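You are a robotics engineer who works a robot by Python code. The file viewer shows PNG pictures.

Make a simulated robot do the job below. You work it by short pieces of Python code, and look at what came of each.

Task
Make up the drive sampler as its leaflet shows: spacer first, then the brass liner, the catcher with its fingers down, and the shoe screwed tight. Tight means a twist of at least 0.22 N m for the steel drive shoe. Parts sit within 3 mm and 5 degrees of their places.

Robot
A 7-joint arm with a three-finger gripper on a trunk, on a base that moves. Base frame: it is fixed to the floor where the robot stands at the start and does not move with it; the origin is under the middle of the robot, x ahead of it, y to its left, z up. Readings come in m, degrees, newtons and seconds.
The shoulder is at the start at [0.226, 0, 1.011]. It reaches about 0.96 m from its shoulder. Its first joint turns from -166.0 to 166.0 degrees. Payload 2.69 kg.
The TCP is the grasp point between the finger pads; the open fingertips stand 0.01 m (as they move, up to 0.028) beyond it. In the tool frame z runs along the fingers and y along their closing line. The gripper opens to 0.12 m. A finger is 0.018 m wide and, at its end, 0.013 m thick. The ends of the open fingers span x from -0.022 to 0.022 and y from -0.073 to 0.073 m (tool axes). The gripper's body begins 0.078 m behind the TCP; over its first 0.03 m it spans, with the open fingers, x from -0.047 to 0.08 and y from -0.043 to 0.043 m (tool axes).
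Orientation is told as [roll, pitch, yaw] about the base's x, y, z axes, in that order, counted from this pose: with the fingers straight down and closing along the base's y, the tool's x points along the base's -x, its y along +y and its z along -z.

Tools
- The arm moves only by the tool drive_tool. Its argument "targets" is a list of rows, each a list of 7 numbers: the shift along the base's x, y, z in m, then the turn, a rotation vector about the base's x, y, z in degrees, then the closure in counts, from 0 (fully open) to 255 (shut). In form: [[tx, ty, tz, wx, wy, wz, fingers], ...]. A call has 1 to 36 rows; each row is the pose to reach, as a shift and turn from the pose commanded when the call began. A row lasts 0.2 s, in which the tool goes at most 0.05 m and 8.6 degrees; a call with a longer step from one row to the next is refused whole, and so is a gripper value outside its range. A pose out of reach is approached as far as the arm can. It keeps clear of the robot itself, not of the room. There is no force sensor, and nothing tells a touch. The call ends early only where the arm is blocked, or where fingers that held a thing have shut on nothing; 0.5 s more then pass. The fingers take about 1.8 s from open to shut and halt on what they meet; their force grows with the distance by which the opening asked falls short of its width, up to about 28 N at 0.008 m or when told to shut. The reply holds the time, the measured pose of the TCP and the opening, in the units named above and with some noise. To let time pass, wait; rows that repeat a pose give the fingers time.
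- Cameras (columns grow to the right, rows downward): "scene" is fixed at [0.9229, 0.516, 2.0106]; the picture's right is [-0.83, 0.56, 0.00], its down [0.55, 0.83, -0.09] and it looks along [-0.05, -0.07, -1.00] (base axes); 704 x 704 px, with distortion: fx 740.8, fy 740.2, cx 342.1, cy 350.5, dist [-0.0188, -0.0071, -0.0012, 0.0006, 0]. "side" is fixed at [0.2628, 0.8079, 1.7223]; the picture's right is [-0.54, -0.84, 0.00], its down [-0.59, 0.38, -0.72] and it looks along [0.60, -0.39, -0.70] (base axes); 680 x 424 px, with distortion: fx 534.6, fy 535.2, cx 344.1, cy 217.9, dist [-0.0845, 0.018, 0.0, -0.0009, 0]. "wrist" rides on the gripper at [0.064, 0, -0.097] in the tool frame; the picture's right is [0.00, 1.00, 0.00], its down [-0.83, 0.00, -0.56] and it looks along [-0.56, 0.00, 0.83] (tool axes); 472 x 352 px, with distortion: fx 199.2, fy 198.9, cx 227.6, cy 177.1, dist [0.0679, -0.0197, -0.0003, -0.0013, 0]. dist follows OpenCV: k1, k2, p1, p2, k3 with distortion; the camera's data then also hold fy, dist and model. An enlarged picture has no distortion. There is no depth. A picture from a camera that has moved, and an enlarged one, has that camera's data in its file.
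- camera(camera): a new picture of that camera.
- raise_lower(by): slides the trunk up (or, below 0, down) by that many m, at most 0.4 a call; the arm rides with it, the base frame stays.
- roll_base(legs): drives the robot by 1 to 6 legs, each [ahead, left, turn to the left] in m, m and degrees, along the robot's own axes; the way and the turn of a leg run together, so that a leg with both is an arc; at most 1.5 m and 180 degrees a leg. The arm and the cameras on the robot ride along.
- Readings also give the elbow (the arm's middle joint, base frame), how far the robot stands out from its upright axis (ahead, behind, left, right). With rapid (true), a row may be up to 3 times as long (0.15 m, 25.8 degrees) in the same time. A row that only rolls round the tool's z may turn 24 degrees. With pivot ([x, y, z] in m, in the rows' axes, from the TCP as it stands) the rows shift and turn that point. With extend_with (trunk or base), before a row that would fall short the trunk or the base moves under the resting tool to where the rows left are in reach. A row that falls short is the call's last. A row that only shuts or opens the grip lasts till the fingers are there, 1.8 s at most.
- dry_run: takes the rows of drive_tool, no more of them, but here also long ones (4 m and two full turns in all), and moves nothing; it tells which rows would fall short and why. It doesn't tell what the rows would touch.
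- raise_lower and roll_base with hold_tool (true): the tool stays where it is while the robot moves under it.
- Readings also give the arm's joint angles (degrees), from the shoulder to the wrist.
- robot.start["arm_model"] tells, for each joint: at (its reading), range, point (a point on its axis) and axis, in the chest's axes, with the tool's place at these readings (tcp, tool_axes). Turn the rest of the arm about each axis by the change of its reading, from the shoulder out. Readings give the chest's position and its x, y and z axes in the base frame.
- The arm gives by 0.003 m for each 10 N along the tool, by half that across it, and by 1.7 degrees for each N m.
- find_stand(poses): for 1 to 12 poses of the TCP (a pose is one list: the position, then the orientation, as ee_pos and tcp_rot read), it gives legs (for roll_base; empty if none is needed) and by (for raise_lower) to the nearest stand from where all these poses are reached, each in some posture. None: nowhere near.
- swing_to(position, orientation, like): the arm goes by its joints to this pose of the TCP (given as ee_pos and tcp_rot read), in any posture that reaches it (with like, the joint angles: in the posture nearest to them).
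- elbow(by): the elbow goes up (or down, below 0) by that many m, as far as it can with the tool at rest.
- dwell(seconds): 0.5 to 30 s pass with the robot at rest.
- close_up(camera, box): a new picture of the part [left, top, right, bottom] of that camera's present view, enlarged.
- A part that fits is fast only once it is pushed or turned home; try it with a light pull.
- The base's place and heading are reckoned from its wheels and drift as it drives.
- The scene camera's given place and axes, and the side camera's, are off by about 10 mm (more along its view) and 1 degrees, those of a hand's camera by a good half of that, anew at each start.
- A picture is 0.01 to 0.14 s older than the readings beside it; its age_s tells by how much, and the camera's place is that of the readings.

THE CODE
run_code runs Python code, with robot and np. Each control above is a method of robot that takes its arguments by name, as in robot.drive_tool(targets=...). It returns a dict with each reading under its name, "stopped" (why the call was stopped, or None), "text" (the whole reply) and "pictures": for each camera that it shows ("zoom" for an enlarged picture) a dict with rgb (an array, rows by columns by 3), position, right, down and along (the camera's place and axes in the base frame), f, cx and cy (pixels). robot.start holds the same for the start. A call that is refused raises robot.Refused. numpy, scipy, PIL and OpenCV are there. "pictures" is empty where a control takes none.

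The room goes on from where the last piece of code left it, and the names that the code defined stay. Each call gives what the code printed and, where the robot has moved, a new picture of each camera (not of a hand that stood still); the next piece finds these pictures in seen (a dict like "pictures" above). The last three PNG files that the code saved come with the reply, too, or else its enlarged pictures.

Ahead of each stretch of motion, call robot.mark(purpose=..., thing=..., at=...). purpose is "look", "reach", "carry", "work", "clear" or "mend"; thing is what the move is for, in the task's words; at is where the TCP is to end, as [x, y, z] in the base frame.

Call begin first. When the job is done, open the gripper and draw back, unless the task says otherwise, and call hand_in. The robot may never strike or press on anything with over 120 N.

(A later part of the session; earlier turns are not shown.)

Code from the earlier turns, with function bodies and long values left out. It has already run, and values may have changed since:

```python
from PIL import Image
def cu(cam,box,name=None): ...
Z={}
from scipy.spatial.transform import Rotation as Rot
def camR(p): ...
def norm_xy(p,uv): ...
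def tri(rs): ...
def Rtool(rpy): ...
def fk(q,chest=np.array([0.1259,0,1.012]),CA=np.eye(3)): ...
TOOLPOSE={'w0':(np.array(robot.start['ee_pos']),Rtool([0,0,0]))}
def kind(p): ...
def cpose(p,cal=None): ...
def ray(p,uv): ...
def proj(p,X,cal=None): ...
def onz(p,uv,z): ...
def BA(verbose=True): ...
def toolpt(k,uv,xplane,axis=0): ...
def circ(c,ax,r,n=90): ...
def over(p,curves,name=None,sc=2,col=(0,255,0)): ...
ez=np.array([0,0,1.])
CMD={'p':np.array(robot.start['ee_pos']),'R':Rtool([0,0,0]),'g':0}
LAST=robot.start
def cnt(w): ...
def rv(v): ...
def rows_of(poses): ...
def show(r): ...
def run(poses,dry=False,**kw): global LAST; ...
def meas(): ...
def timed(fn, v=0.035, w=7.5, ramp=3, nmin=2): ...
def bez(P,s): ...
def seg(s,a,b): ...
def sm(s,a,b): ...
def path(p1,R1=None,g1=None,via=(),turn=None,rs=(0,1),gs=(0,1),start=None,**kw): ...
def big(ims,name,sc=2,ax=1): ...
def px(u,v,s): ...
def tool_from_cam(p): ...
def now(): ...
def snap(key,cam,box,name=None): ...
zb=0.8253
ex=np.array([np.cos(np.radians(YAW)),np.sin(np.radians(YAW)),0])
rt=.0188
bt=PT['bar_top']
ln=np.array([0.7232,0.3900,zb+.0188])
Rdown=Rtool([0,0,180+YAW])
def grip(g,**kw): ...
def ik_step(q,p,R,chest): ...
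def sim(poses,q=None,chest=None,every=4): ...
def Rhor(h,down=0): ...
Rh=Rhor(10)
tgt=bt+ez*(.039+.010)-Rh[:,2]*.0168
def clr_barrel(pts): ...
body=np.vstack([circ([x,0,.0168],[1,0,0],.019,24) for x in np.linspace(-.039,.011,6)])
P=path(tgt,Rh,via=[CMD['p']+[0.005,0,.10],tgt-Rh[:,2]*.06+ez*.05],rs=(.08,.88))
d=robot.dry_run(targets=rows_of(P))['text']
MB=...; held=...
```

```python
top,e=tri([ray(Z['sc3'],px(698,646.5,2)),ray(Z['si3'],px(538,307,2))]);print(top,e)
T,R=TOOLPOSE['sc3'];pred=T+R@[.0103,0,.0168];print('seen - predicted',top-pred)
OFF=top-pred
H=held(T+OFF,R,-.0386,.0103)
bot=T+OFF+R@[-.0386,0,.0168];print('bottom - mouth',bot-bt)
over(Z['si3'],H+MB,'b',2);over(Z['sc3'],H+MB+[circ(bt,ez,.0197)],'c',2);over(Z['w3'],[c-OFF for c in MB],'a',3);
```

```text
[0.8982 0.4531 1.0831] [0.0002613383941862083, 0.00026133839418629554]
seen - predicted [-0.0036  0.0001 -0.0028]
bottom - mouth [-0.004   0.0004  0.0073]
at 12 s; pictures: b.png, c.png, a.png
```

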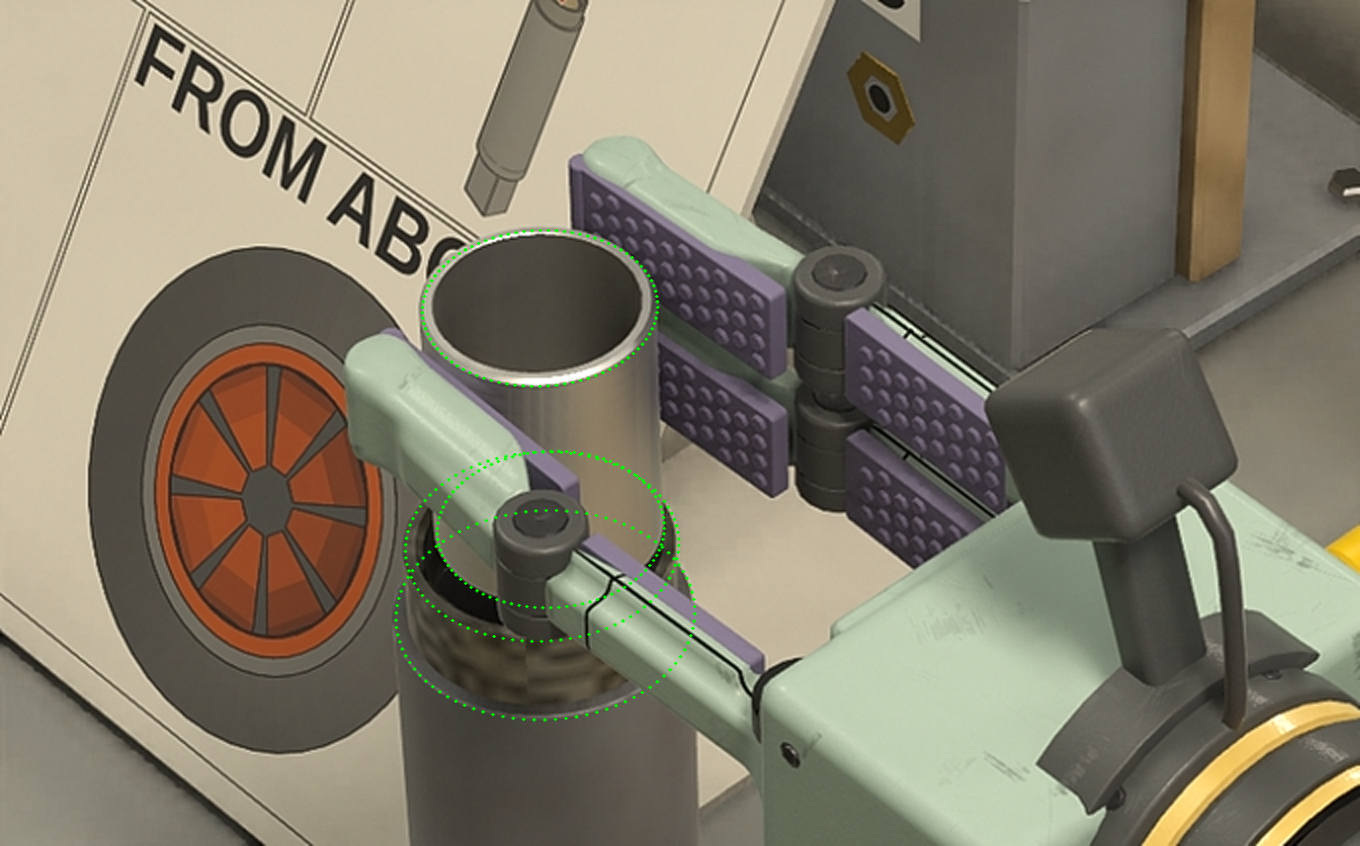

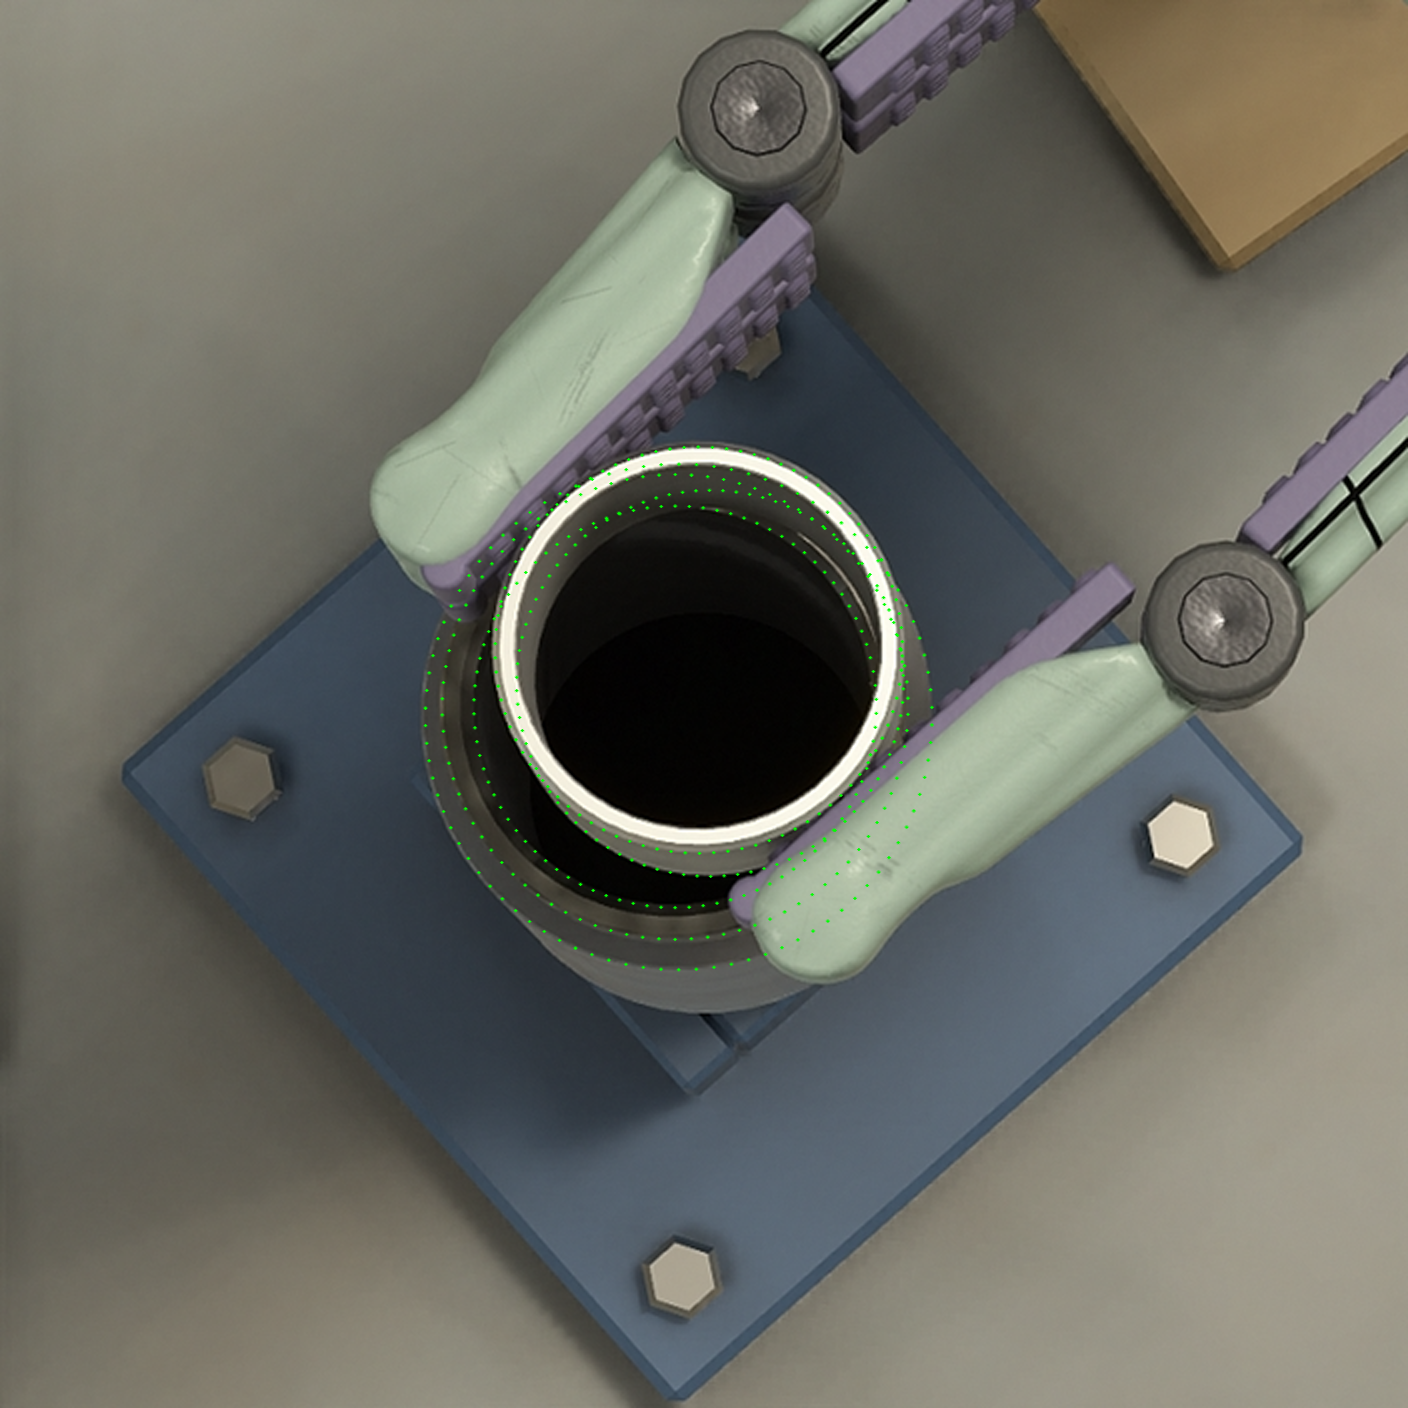

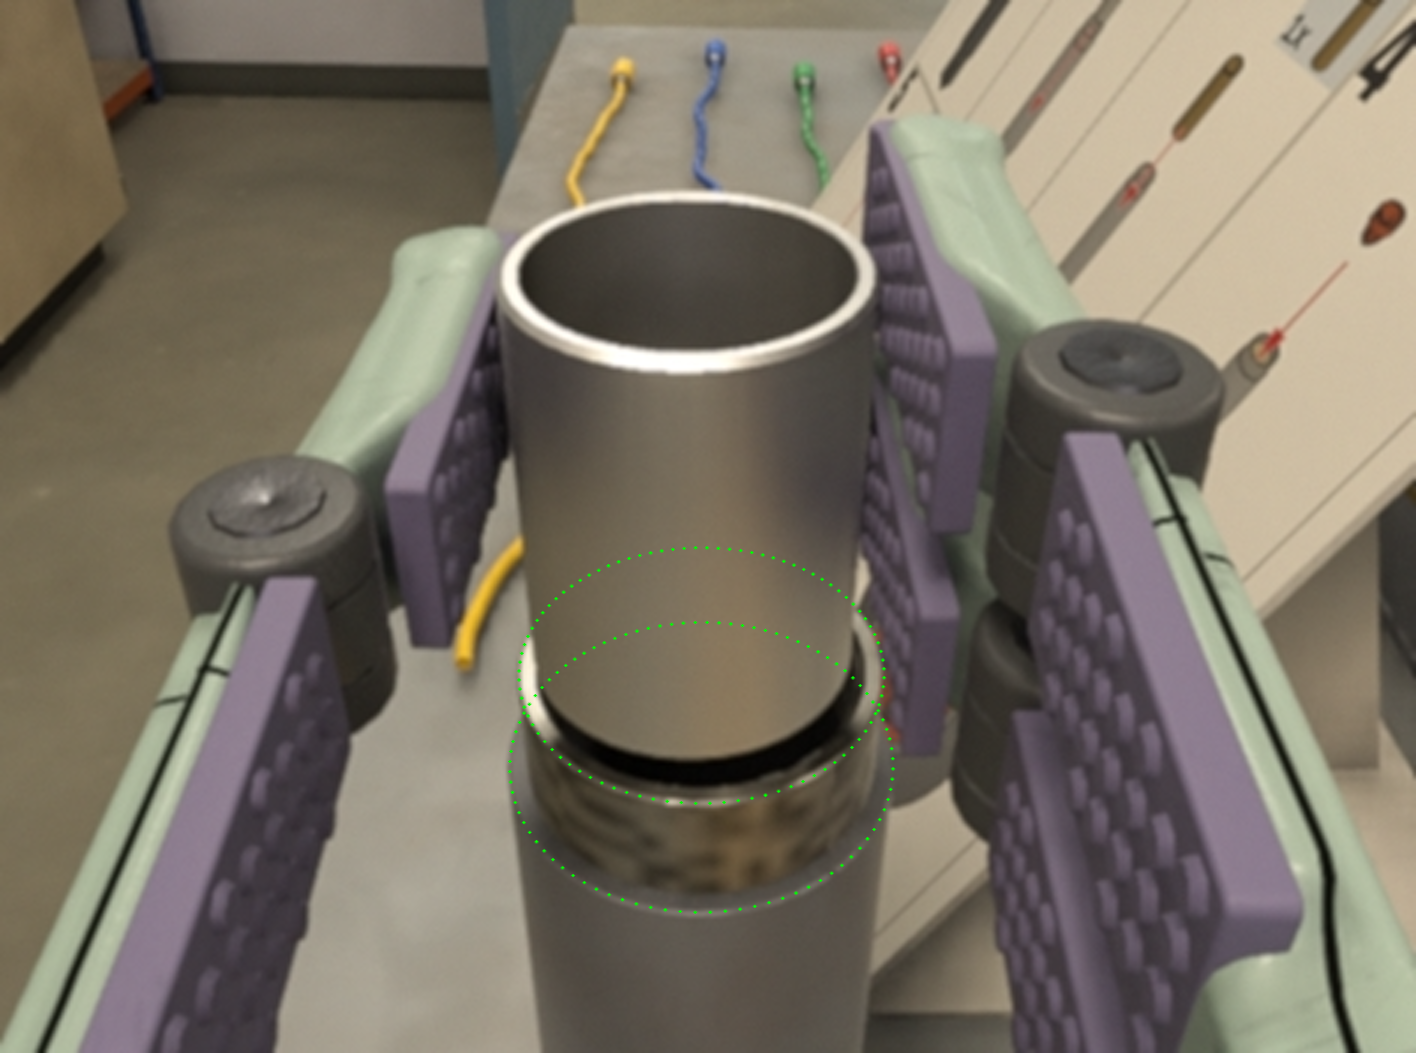

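```python
p0=CMD['p'].copy();g=CMD['g'];s=np.array([.0040,-.0003,0])
P=[(p0+s*a-ez*dz,Rh,g) for a,dz in [(.6,.001),(1,.0025),(1,.005),(1,.009),(1,.014),(1,.0185),(1,.0213)]]
d=robot.dry_run(targets=rows_of(P))['text'];print(d)
if d.startswith('every'):
    run(P);T,R=now();print(T,T-CMD['p'])
    snap('w4','wrist',[140,110,310,270]);snap('si4','side',[275,165,375,240]);snap('sc4','scene',[268,305,372,409])
    H=held(T+OFF,R,-.0386,.0103)
    over(Z['w4'],[c-OFF for c in H+MB],'a',2);over(Z['si4'],H+MB,'b',2);over(Z['sc4'],H+MB,'c',2)
```

```text
every row is in reach
{'stopped': None, 'time_s': 13.9, 'ee_pos': [0.8893, 0.449, 1.055], 'tcp_rot': [-25.1, 89.8, 164.6], 'grip_width': 0.0372, 'joint angles': [-4.7, 107.1, -104.4, 80.3, -163.9, 71.5, 101.2], 'elbow': [0.5671, 0.0629, 1.1106], 'robot x, y, heading': [0.0012, 0.0007, -0.0], 'chest position': [0.1269, 0.0009, 1.0118], 'chest axes': [[1.0, 0.0, -0.0001], [0.0, 1.0, 0.0], [0.0001, 0.0, 1.0]]}
meas-cmd mm [-0.2005 -0.4732  0.304 ] deg [ 0.0526  0.193  -0.3   ]
[0.8898 0.4486 1.0551] [ 0.0003 -0.0009  0.0004]
at 14 s; pictures: scene, wrist, side, a.png, b.png, c.png
```

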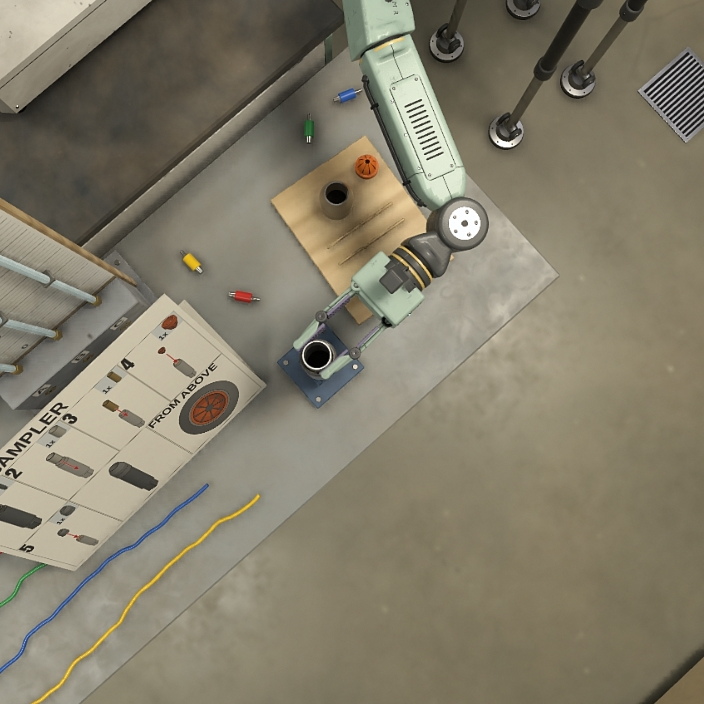

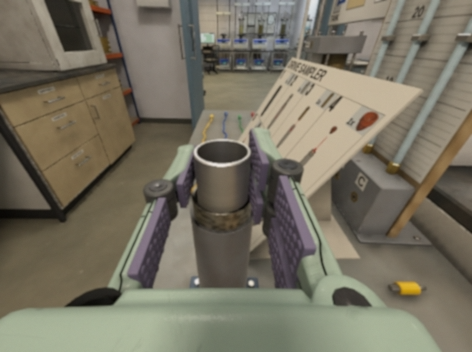

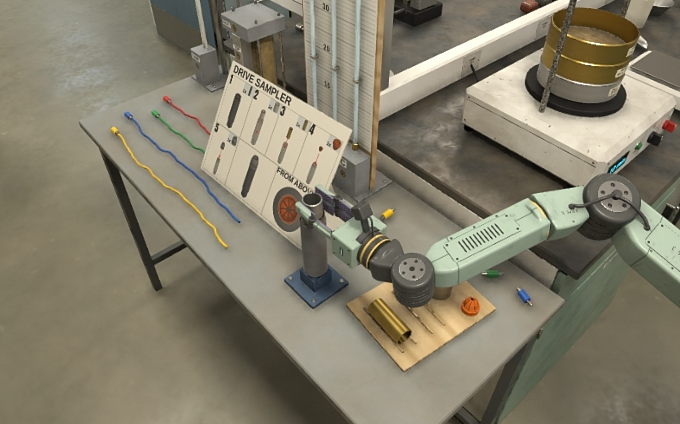

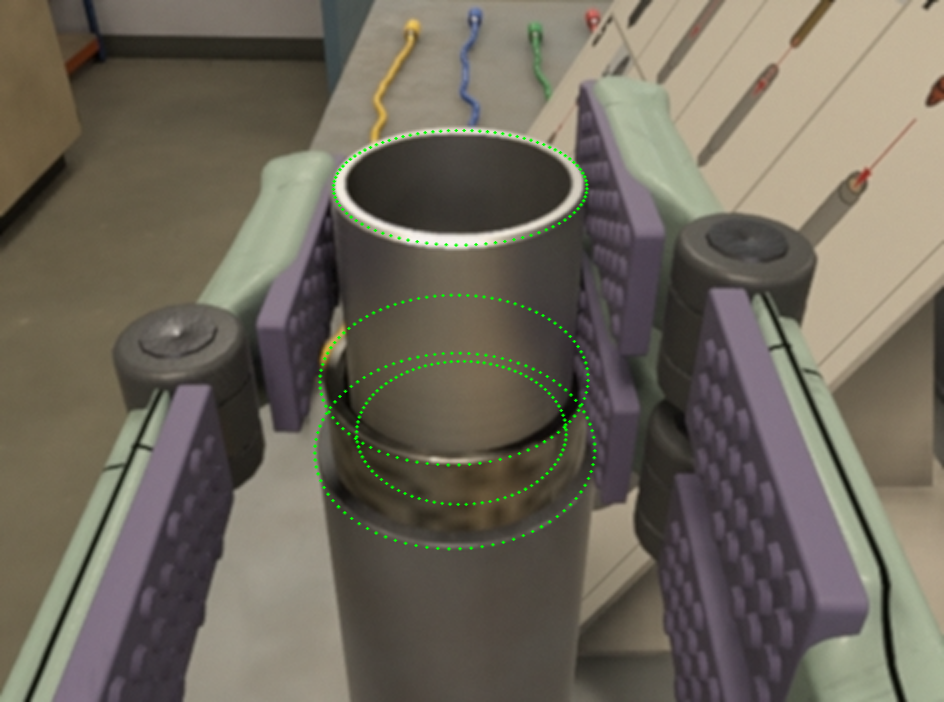

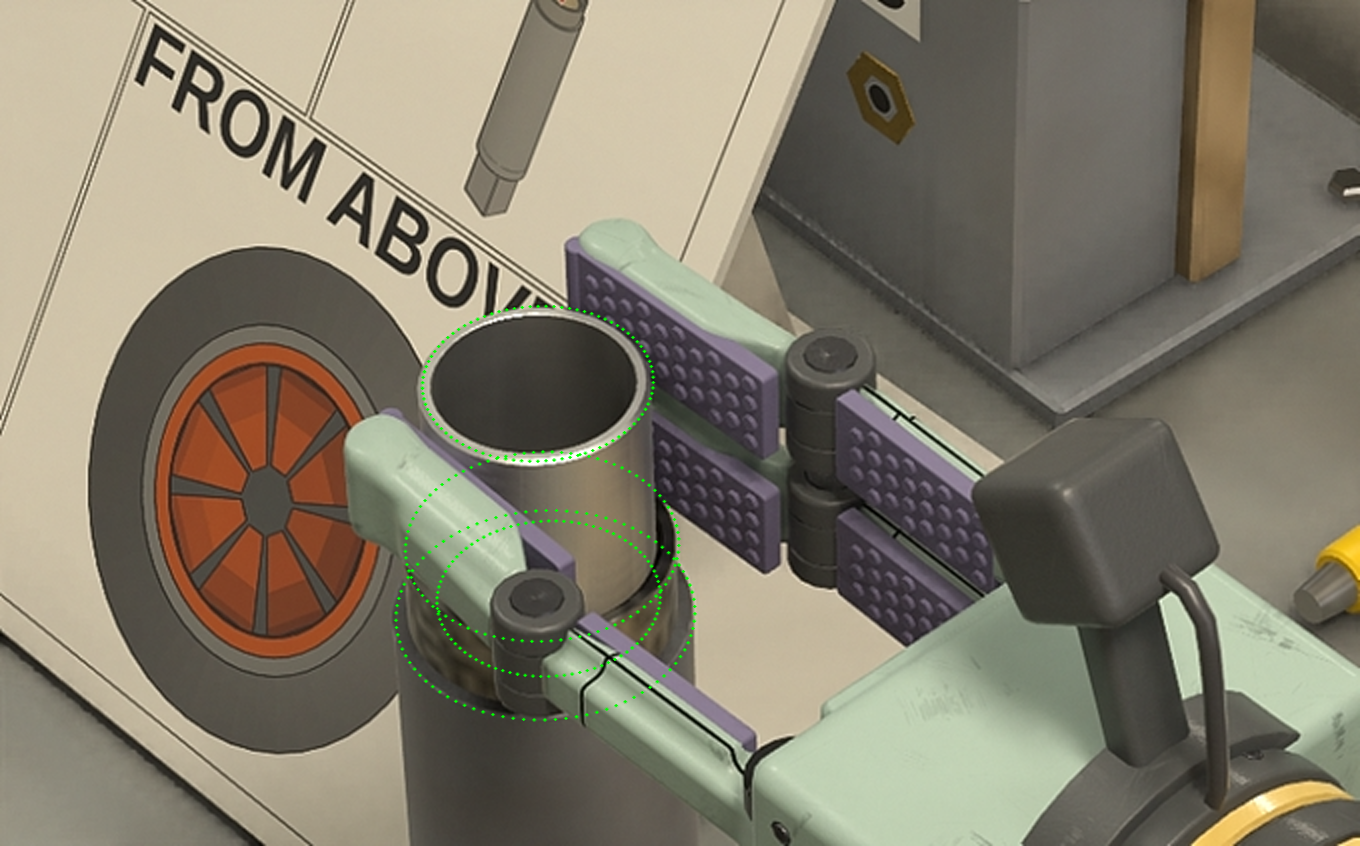

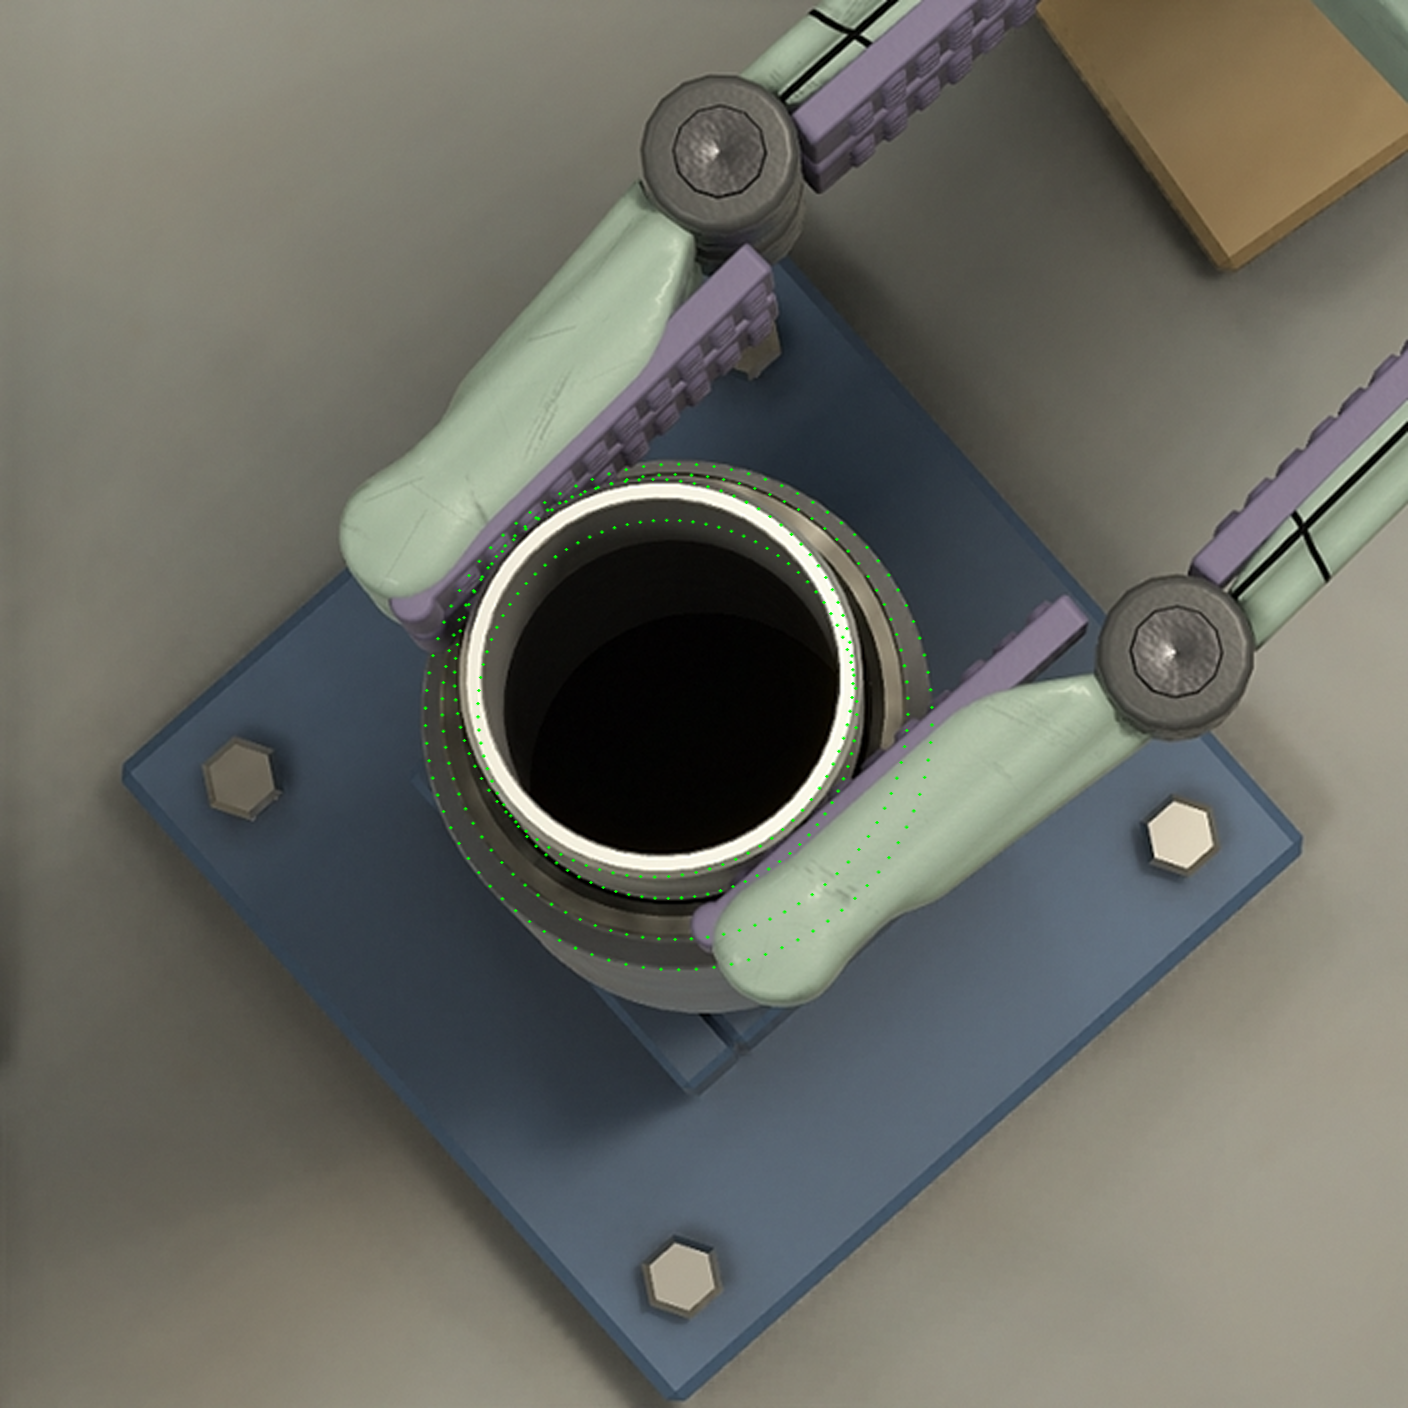

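```python
robot.mark(purpose='clear',thing='spacer',at=list(map(float,CMD['p'])))
INS=CMD['p'].copy()
grip(cnt(.054))
snap('sc5','scene',[283,322,353,392]);snap('w5','wrist',[140,110,310,270])
def gam(p,g=.45): return (255*(p['rgb']/255.)**g).astype(np.uint8)
Image.fromarray(gam(Z['sc5'])).save('a.png');over(Z['w5'],[c-OFF for c in MB],'b',2);
```

```text
{'stopped': None, 'time_s': 14.7, 'ee_pos': [0.8893, 0.4493, 1.0554], 'tcp_rot': [-19.4, 89.8, 170.5], 'grip_width': 0.0536, 'joint angles': [-4.7, 107.1, -104.3, 80.2, -163.8, 71.4, 101.1], 'elbow': [0.5697, 0.0613, 1.1097], 'robot x, y, heading': [0.0012, 0.0007, -0.0], 'chest position': [0.1269, 0.0009, 1.0118], 'chest axes': [[1.0, 0.0, 0.0], [0.0, 1.0, 0.0], [0.0, 0.0, 1.0]]}
meas-cmd mm [-0.2005 -0.1732  0.704 ] deg [ 0.0328  0.1973 -0.1   ]
at 15 s; pictures: scene, wrist, side, a.png, b.png
```

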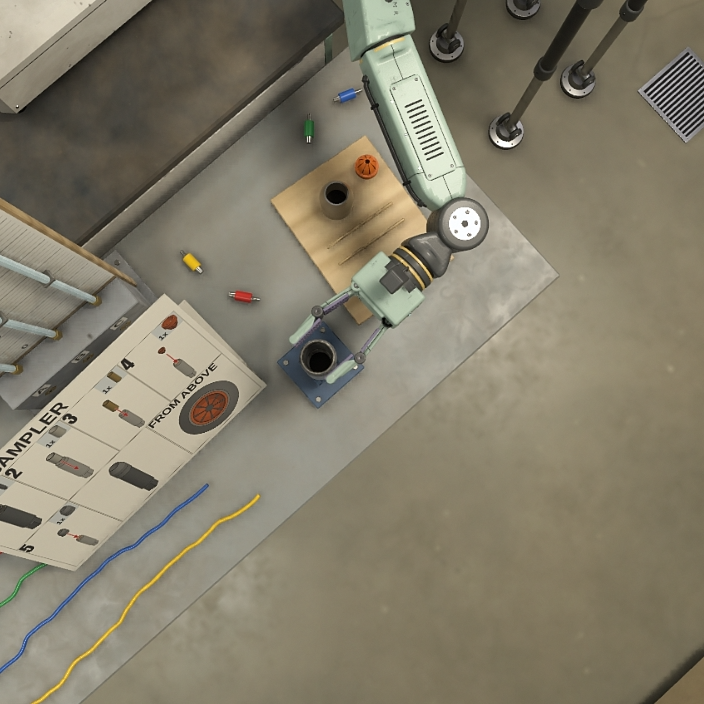

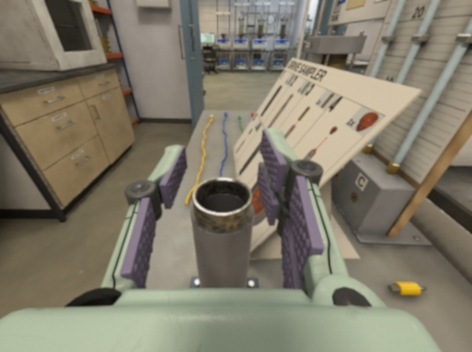

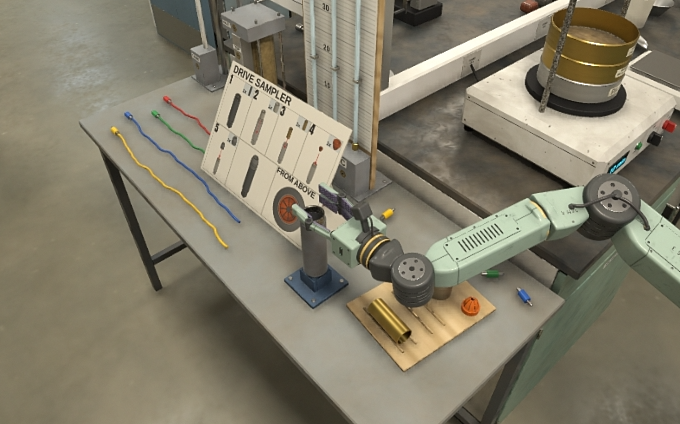

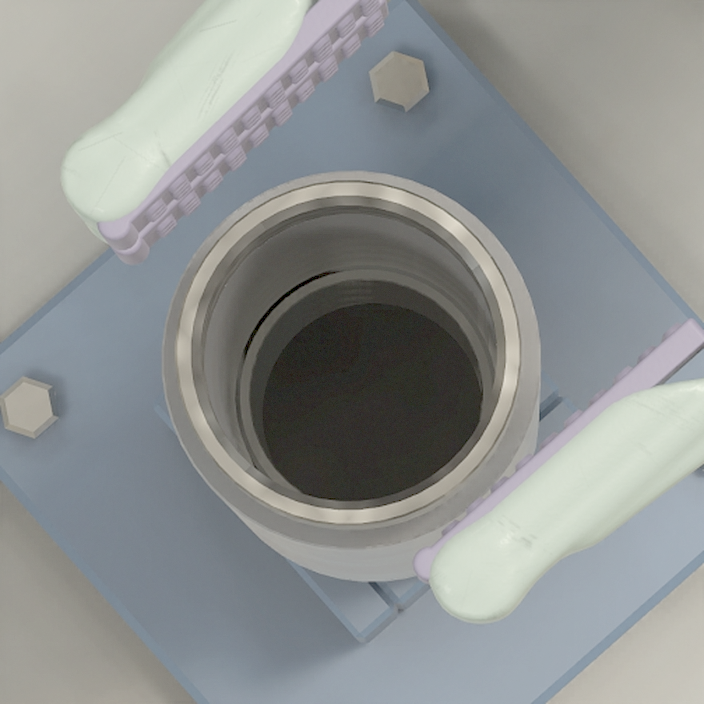

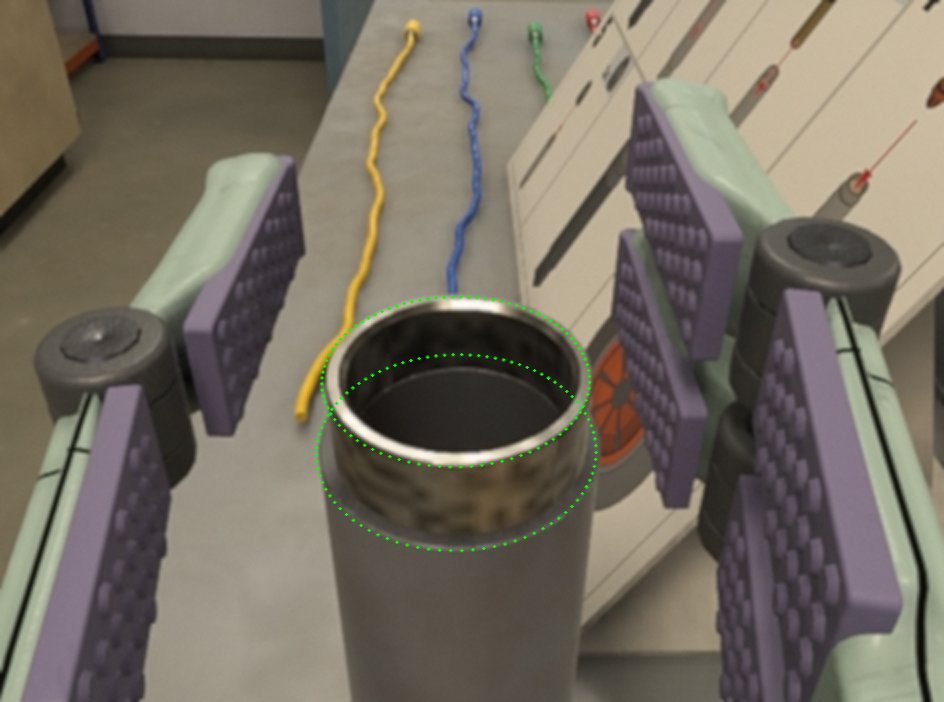

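```python
for n,uv,y in [('box_top_out',px(785,250,2),-.016),('box_low_out',px(765,365,2),-.016),('box_top_out2',px(897,185,2),.016),('box_low_in',px(700,305,2),-.016),('body_low',px(597,372,2),-.043),('body_top',px(612,205,2),-.043),('body_low+',px(442,222,2),-.043)]:
    print(n,toolpt('si2',uv,y,1))
im=dict(Z['sc5']);im['rgb']=gam(Z['sc5']);over(im,[circ(bt-ez*.105,ez,.0188),circ(bt-ez*.154,ez,.0168)],'a',2)
def boxpts(x,y,z,n=4): return np.array(np.meshgrid(np.linspace(*x,n),np.linspace(*y,n),np.linspace(*z,n))).reshape(3,-1).T
def hand(g):
    h=max(.06*(1-g/255),.0187)
    return np.vstack([boxpts((-.009,.009),(-h-.014,-h),(-.03,.028)),boxpts((-.022,.022),(h,h+.014),(-.03,.028)),boxpts((-.012,.012),(-h-.02,-h),(-.08,-.015)),boxpts((-.025,.025),(h,h+.02),(-.08,-.015)),
      boxpts((-.031,.031),(-.043,.043),(-.125,-.078)),boxpts((-.068,-.03),(-.017,.017),(-.14,-.098)),boxpts((.05,.097),(-.017,.017),(-.135,-.087)),boxpts((-.05,.05),(-.05,.05),(-.28,-.17))])
gl=ln+ex*(.0468-.015)+ez*.0175
P=path(gl,Rdown,g1=cnt(.050),via=[CMD['p']+[-.12,-.03,.02],gl+ez*.16,gl+ez*.09],rs=(0.02,.8))
print([round(clr_barrel(p+OFF+hand(g)@R.T),3) for p,R,g in P]);sim(P,every=2);run(P,dry=True)
```

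```text
box_top_out [-0.046 -0.016 -0.124]
box_low_out [-0.0462 -0.016  -0.0889]
box_top_out2 [-0.0437  0.016  -0.1197]
box_low_in [-0.0268 -0.016  -0.0882]
body_low [-0.0271 -0.043  -0.0866]
body_top [-0.0248 -0.043  -0.1352]
body_low+ [ 0.0215 -0.043  -0.0853]
[np.float64(0.005), np.float64(0.009), np.float64(0.026), np.float64(0.042), np.float64(0.054), np.float64(0.062), np.float64(0.069), np.float64(0.076), np.float64(0.083), np.float64(0.089), np.float64(0.095), np.float64(0.101), np.float64(0.088), np.float64(0.064), np.float64(0.043), np.float64(0.042), np.float64(0.043), np.float64(0.043), np.float64(0.043)]
0 [0.882 0.447 1.056] [  -4.  108. -104.   83. -164.   73.  101.] elb [0.57 0.06 1.11] wr [0.65 0.41 1.06] 0.0
2 [0.842 0.436 1.058] [  -1.  110. -101.   91. -158.   78.  100.] elb [0.57 0.04 1.13] wr [0.61 0.4  1.07] 0.0
4 [0.805 0.422 1.051] [   2.  112.  -94.   95. -141.   82.   94.] elb [0.56 0.03 1.14] wr [0.58 0.39 1.12] 0.0
6 [0.787 0.414 1.04 ] [   2.  112.  -88.   92. -126.   84.   87.] elb [0.56 0.03 1.15] wr [0.59 0.39 1.17] 0.0
8 [0.775 0.407 1.026] [   1.  110.  -84.   86. -113.   88.   80.] elb [0.56 0.03 1.14] wr [0.61 0.39 1.2 ] 0.0
10 [0.767 0.402 1.009] [  -2.  108.  -82.   76. -102.   93.   74.] elb [0.57 0.05 1.13] wr [0.65 0.39 1.21] 0.0
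12 [0.761 0.397 0.986] [ -5. 106. -80.  65. -94.  99.  67.] elb [0.57 0.07 1.11] wr [0.7  0.39 1.21] 0.0
14 [0.756 0.393 0.945] [-10. 101. -80.  53. -88. 104.  62.] elb [0.57 0.09 1.09] wr [0.75 0.39 1.18] 0.0
16 [0.755 0.391 0.887] [ -8.  97. -82.  57. -89. 100.  64.] elb [0.58 0.08 1.06] wr [0.76 0.39 1.12] 0.0
18 [0.755 0.391 0.862] [ -7.  95. -83.  59. -90.  98.  64.] elb [0.58 0.08 1.04] wr [0.76 0.39 1.1 ] 0.0001
19 every row is in reach
at 15 s; pictures: scene, wrist, side, a.png
```

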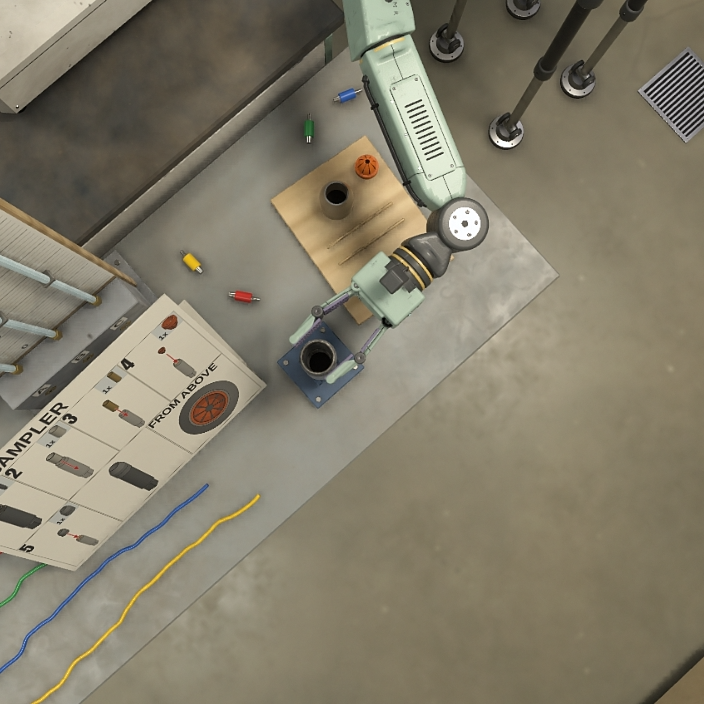

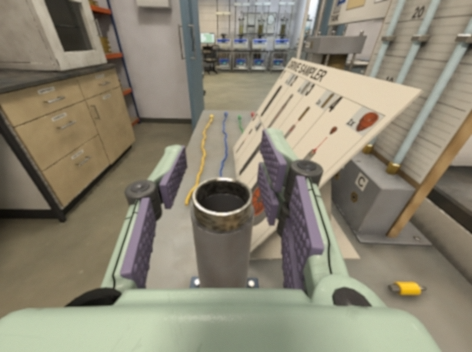

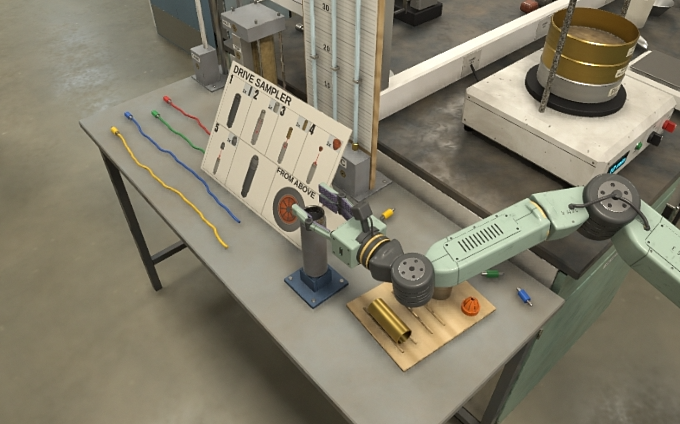

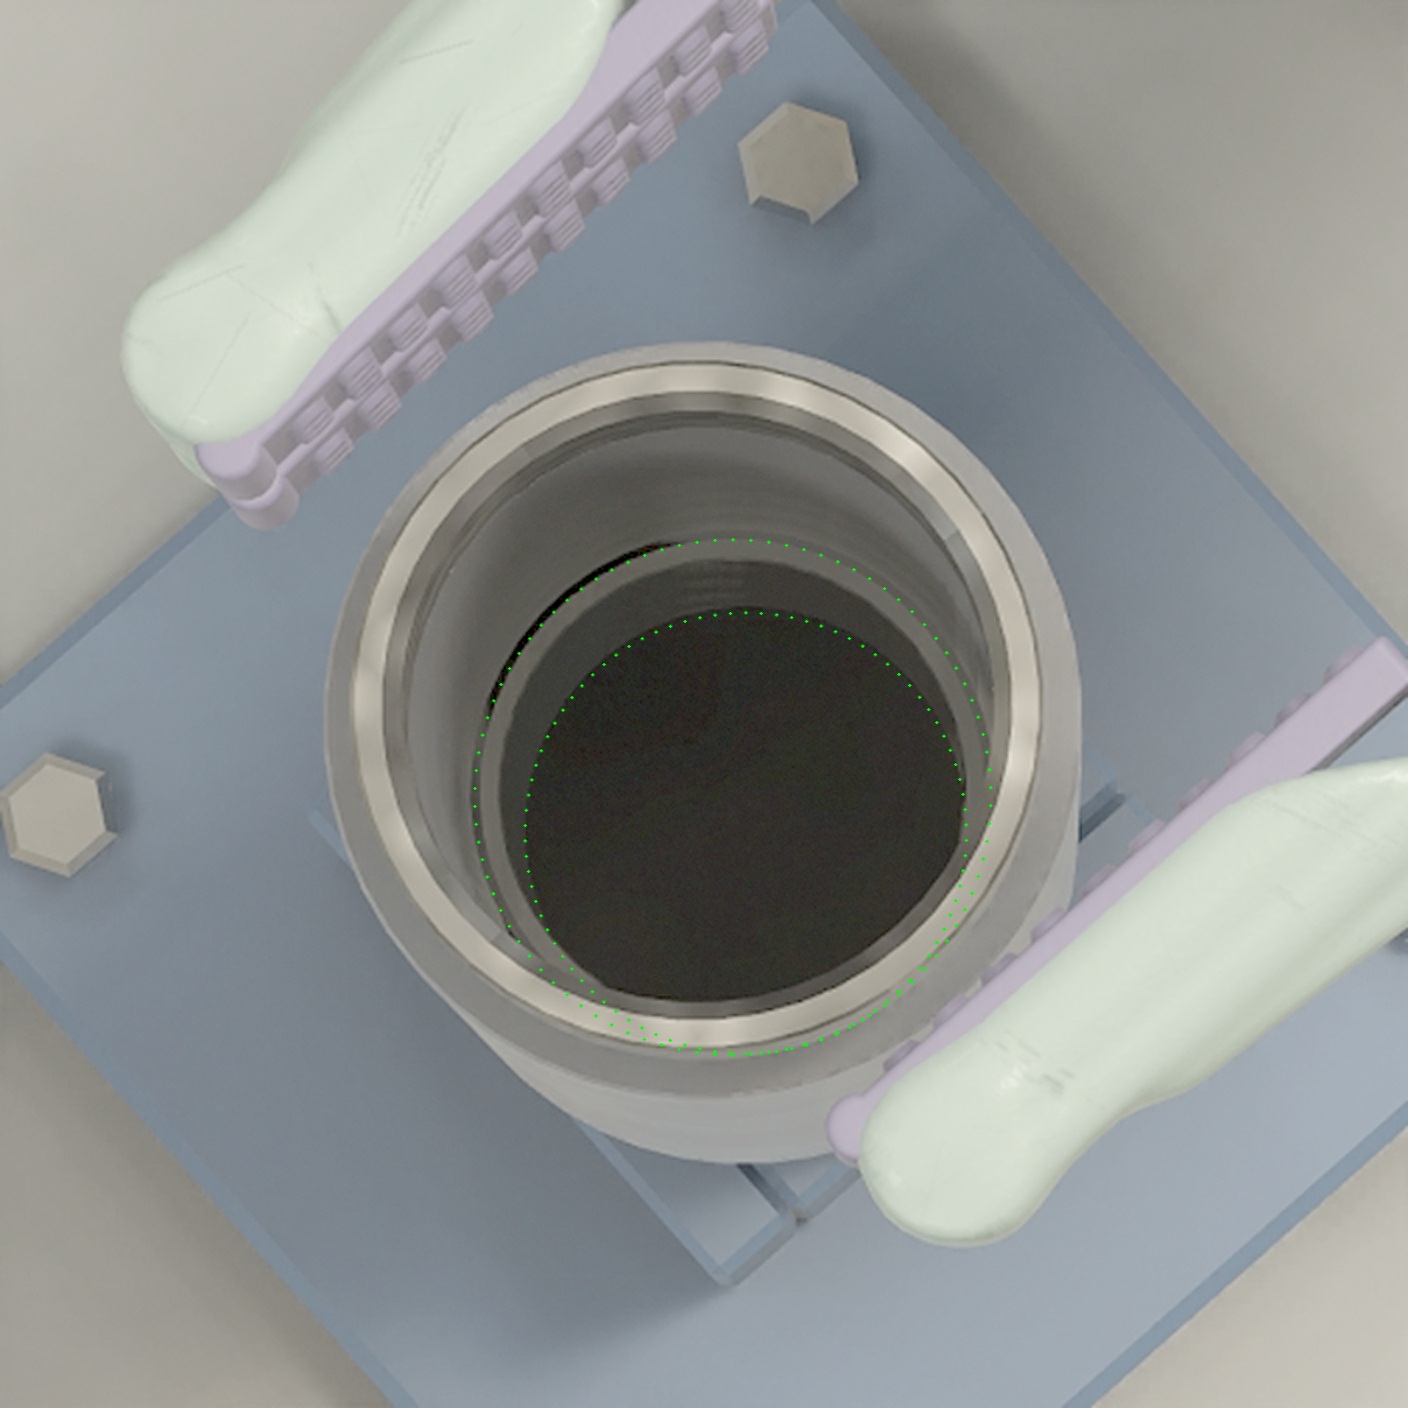

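```python
P=path(gl,Rdown,via=[CMD['p']+[-.10,-.02,.03],gl+ez*.16,gl+ez*.09],rs=(0.03,.8),ramp=4)
print(min(clr_barrel(p+OFF+hand(g)@R.T) for p,R,g in P[1:]))
robot.mark(purpose='reach',thing='brass liner',at=list(map(float,gl)))
run(P);T,R=now();print(T,T-CMD['p'])
snap('w6','wrist',[110,90,340,262]);snap('si6','side',[340,265,450,355])
L=[circ(ln+ex*.0468,ex,rt),circ(ln-ex*.0468,ex,rt)]
over(Z['w6'],L,'a',2);over(Z['si6'],L,'b',2);
```

```text
0.008360091350885415
{'stopped': None, 'time_s': 19.2, 'ee_pos': [0.7556, 0.3896, 0.8602], 'tcp_rot': [0.0, -0.1, -177.9], 'grip_width': 0.0536, 'joint angles': [-7.3, 93.8, -81.8, 58.4, -90.9, 99.1, 63.8], 'elbow': [0.5788, 0.0792, 1.0433], 'robot x, y, heading': [0.0012, 0.0007, -0.0], 'chest position': [0.1269, 0.0009, 1.0115], 'chest axes': [[1.0, 0.0, 0.0], [0.0, 1.0, 0.0], [0.0, 0.0, 1.0]]}
meas-cmd mm [ 0.6166 -1.4266 -1.4   ] deg [-0.0034  0.0999  0.25  ]
[0.755  0.3895 0.8613] [ 0.     -0.0015 -0.0003]
at 19 s; pictures: scene, wrist, side, a.png, b.png
```

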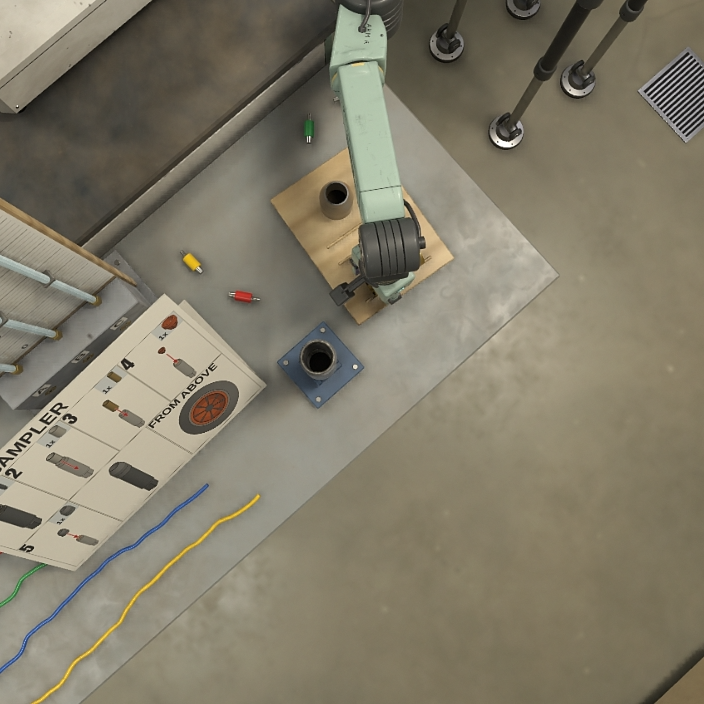

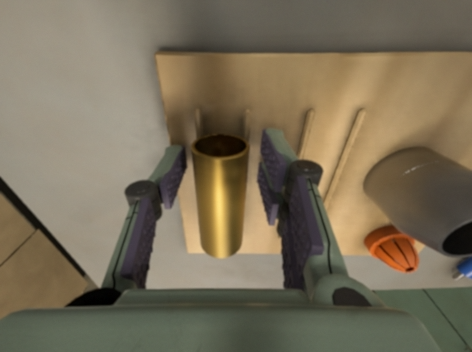

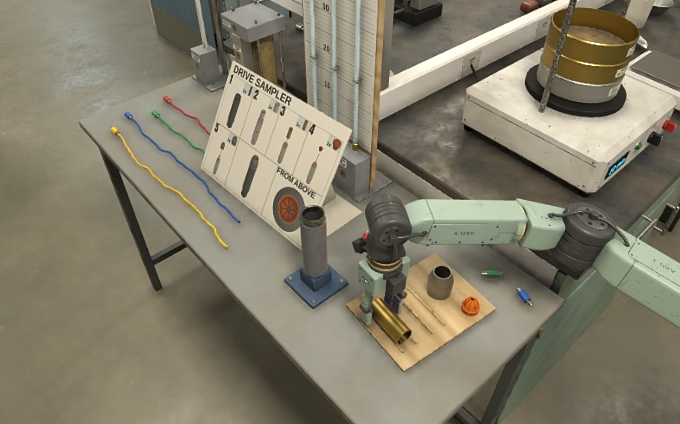

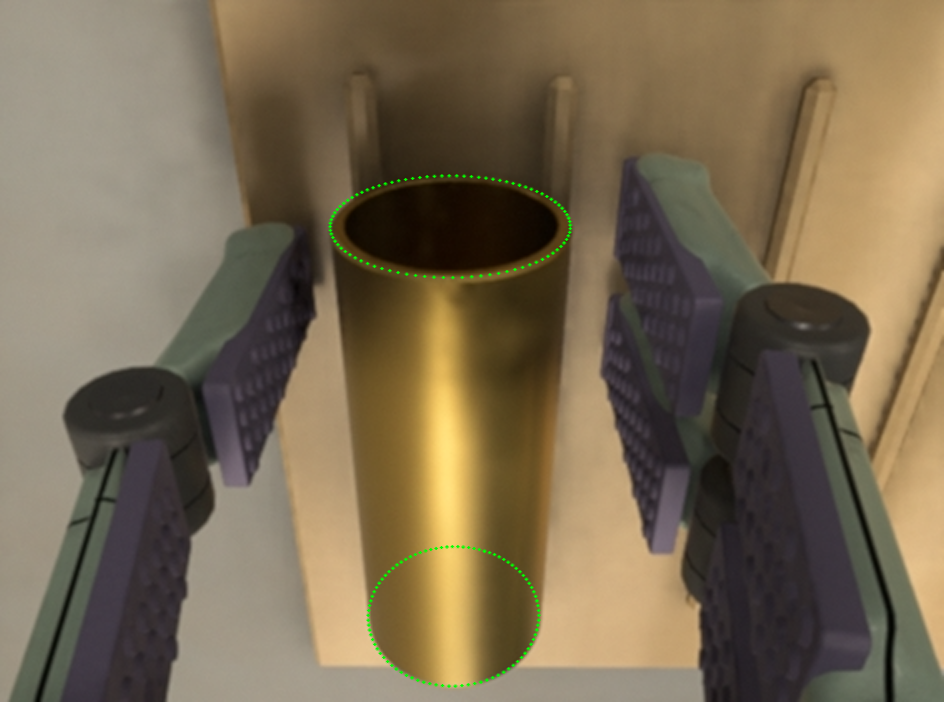

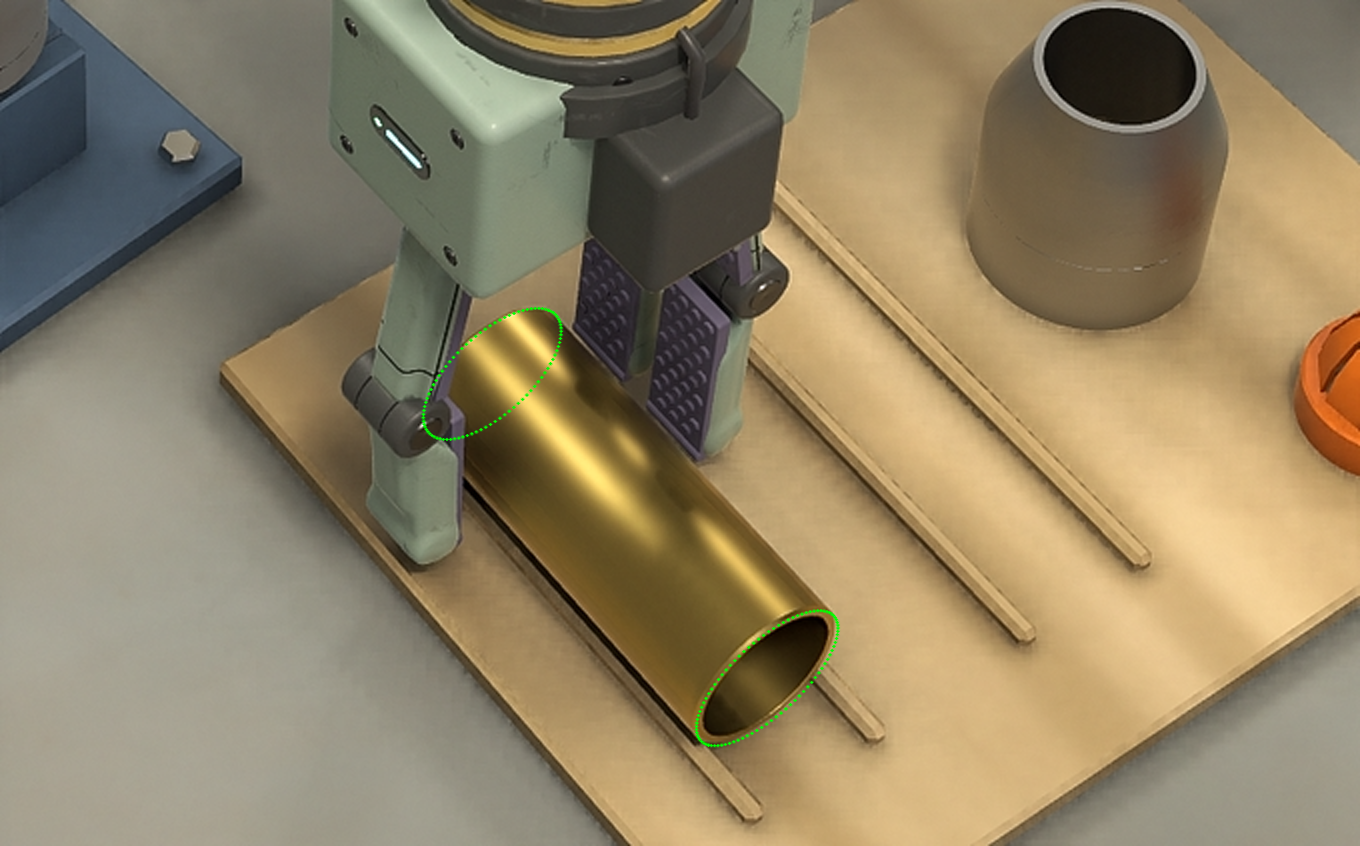

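```python
grip(cnt(.028));G_ln=now()
BT=bt-OFF
lbody=np.vstack([circ([x,0,.0172],[1,0,0],.019,24) for x in np.linspace(-.079,.015,10)])
for h in (0,5,10):
    Rh=Rhor(h);tgt=BT+ez*(.079+.009)-Rh[:,2]*.0172
    P=path(tgt,Rh,via=[CMD['p']+[-.005,0,.12],CMD['p']+[0,0.01,.24],tgt-Rh[:,2]*.06+ez*.04],rs=(.05,.75))
    print(h,min(clr_barrel(p+OFF+np.vstack([lbody,hand(g)])@R.T) for p,R,g in P[:-1]),[round((p+lbody@R.T)[:,2].min()-zb,3) for p,R,g in P[:6]])
    run(P+[(tgt-ez*d,Rh,CMD['g']) for d in (.02,.04,.064)],dry=True)
```

```text
{'stopped': None, 'time_s': 19.9, 'ee_pos': [0.755, 0.3907, 0.8612], 'tcp_rot': [0.0, -0.1, -177.9], 'grip_width': 0.0375, 'joint angles': [-7.3, 93.9, -81.8, 58.4, -90.9, 99.1, 63.8], 'elbow': [0.5788, 0.0792, 1.0433], 'robot x, y, heading': [0.0012, 0.0007, -0.0], 'chest position': [0.1269, 0.0009, 1.0115], 'chest axes': [[1.0, 0.0, 0.0], [0.0, 1.0, 0.0], [0.0, 0.0, 1.0]]}
meas-cmd mm [ 0.0166 -0.3266 -0.4   ] deg [-0.0034  0.0999  0.25  ]
0 0.013290753891729734 [np.float64(0.009), np.float64(0.025), np.float64(0.049), np.float64(0.073), np.float64(0.089), np.float64(0.101)]
22 every row is in reach
5 0.013285446025232517 [np.float64(0.009), np.float64(0.025), np.float64(0.049), np.float64(0.073), np.float64(0.089), np.float64(0.101)]
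22 every row is in reach
10 0.013288648368654066 [np.float64(0.009), np.float64(0.026), np.float64(0.049), np.float64(0.073), np.float64(0.089), np.float64(0.101)]
22 every row is in reach
at 20 s; pictures: scene, wrist, side
```

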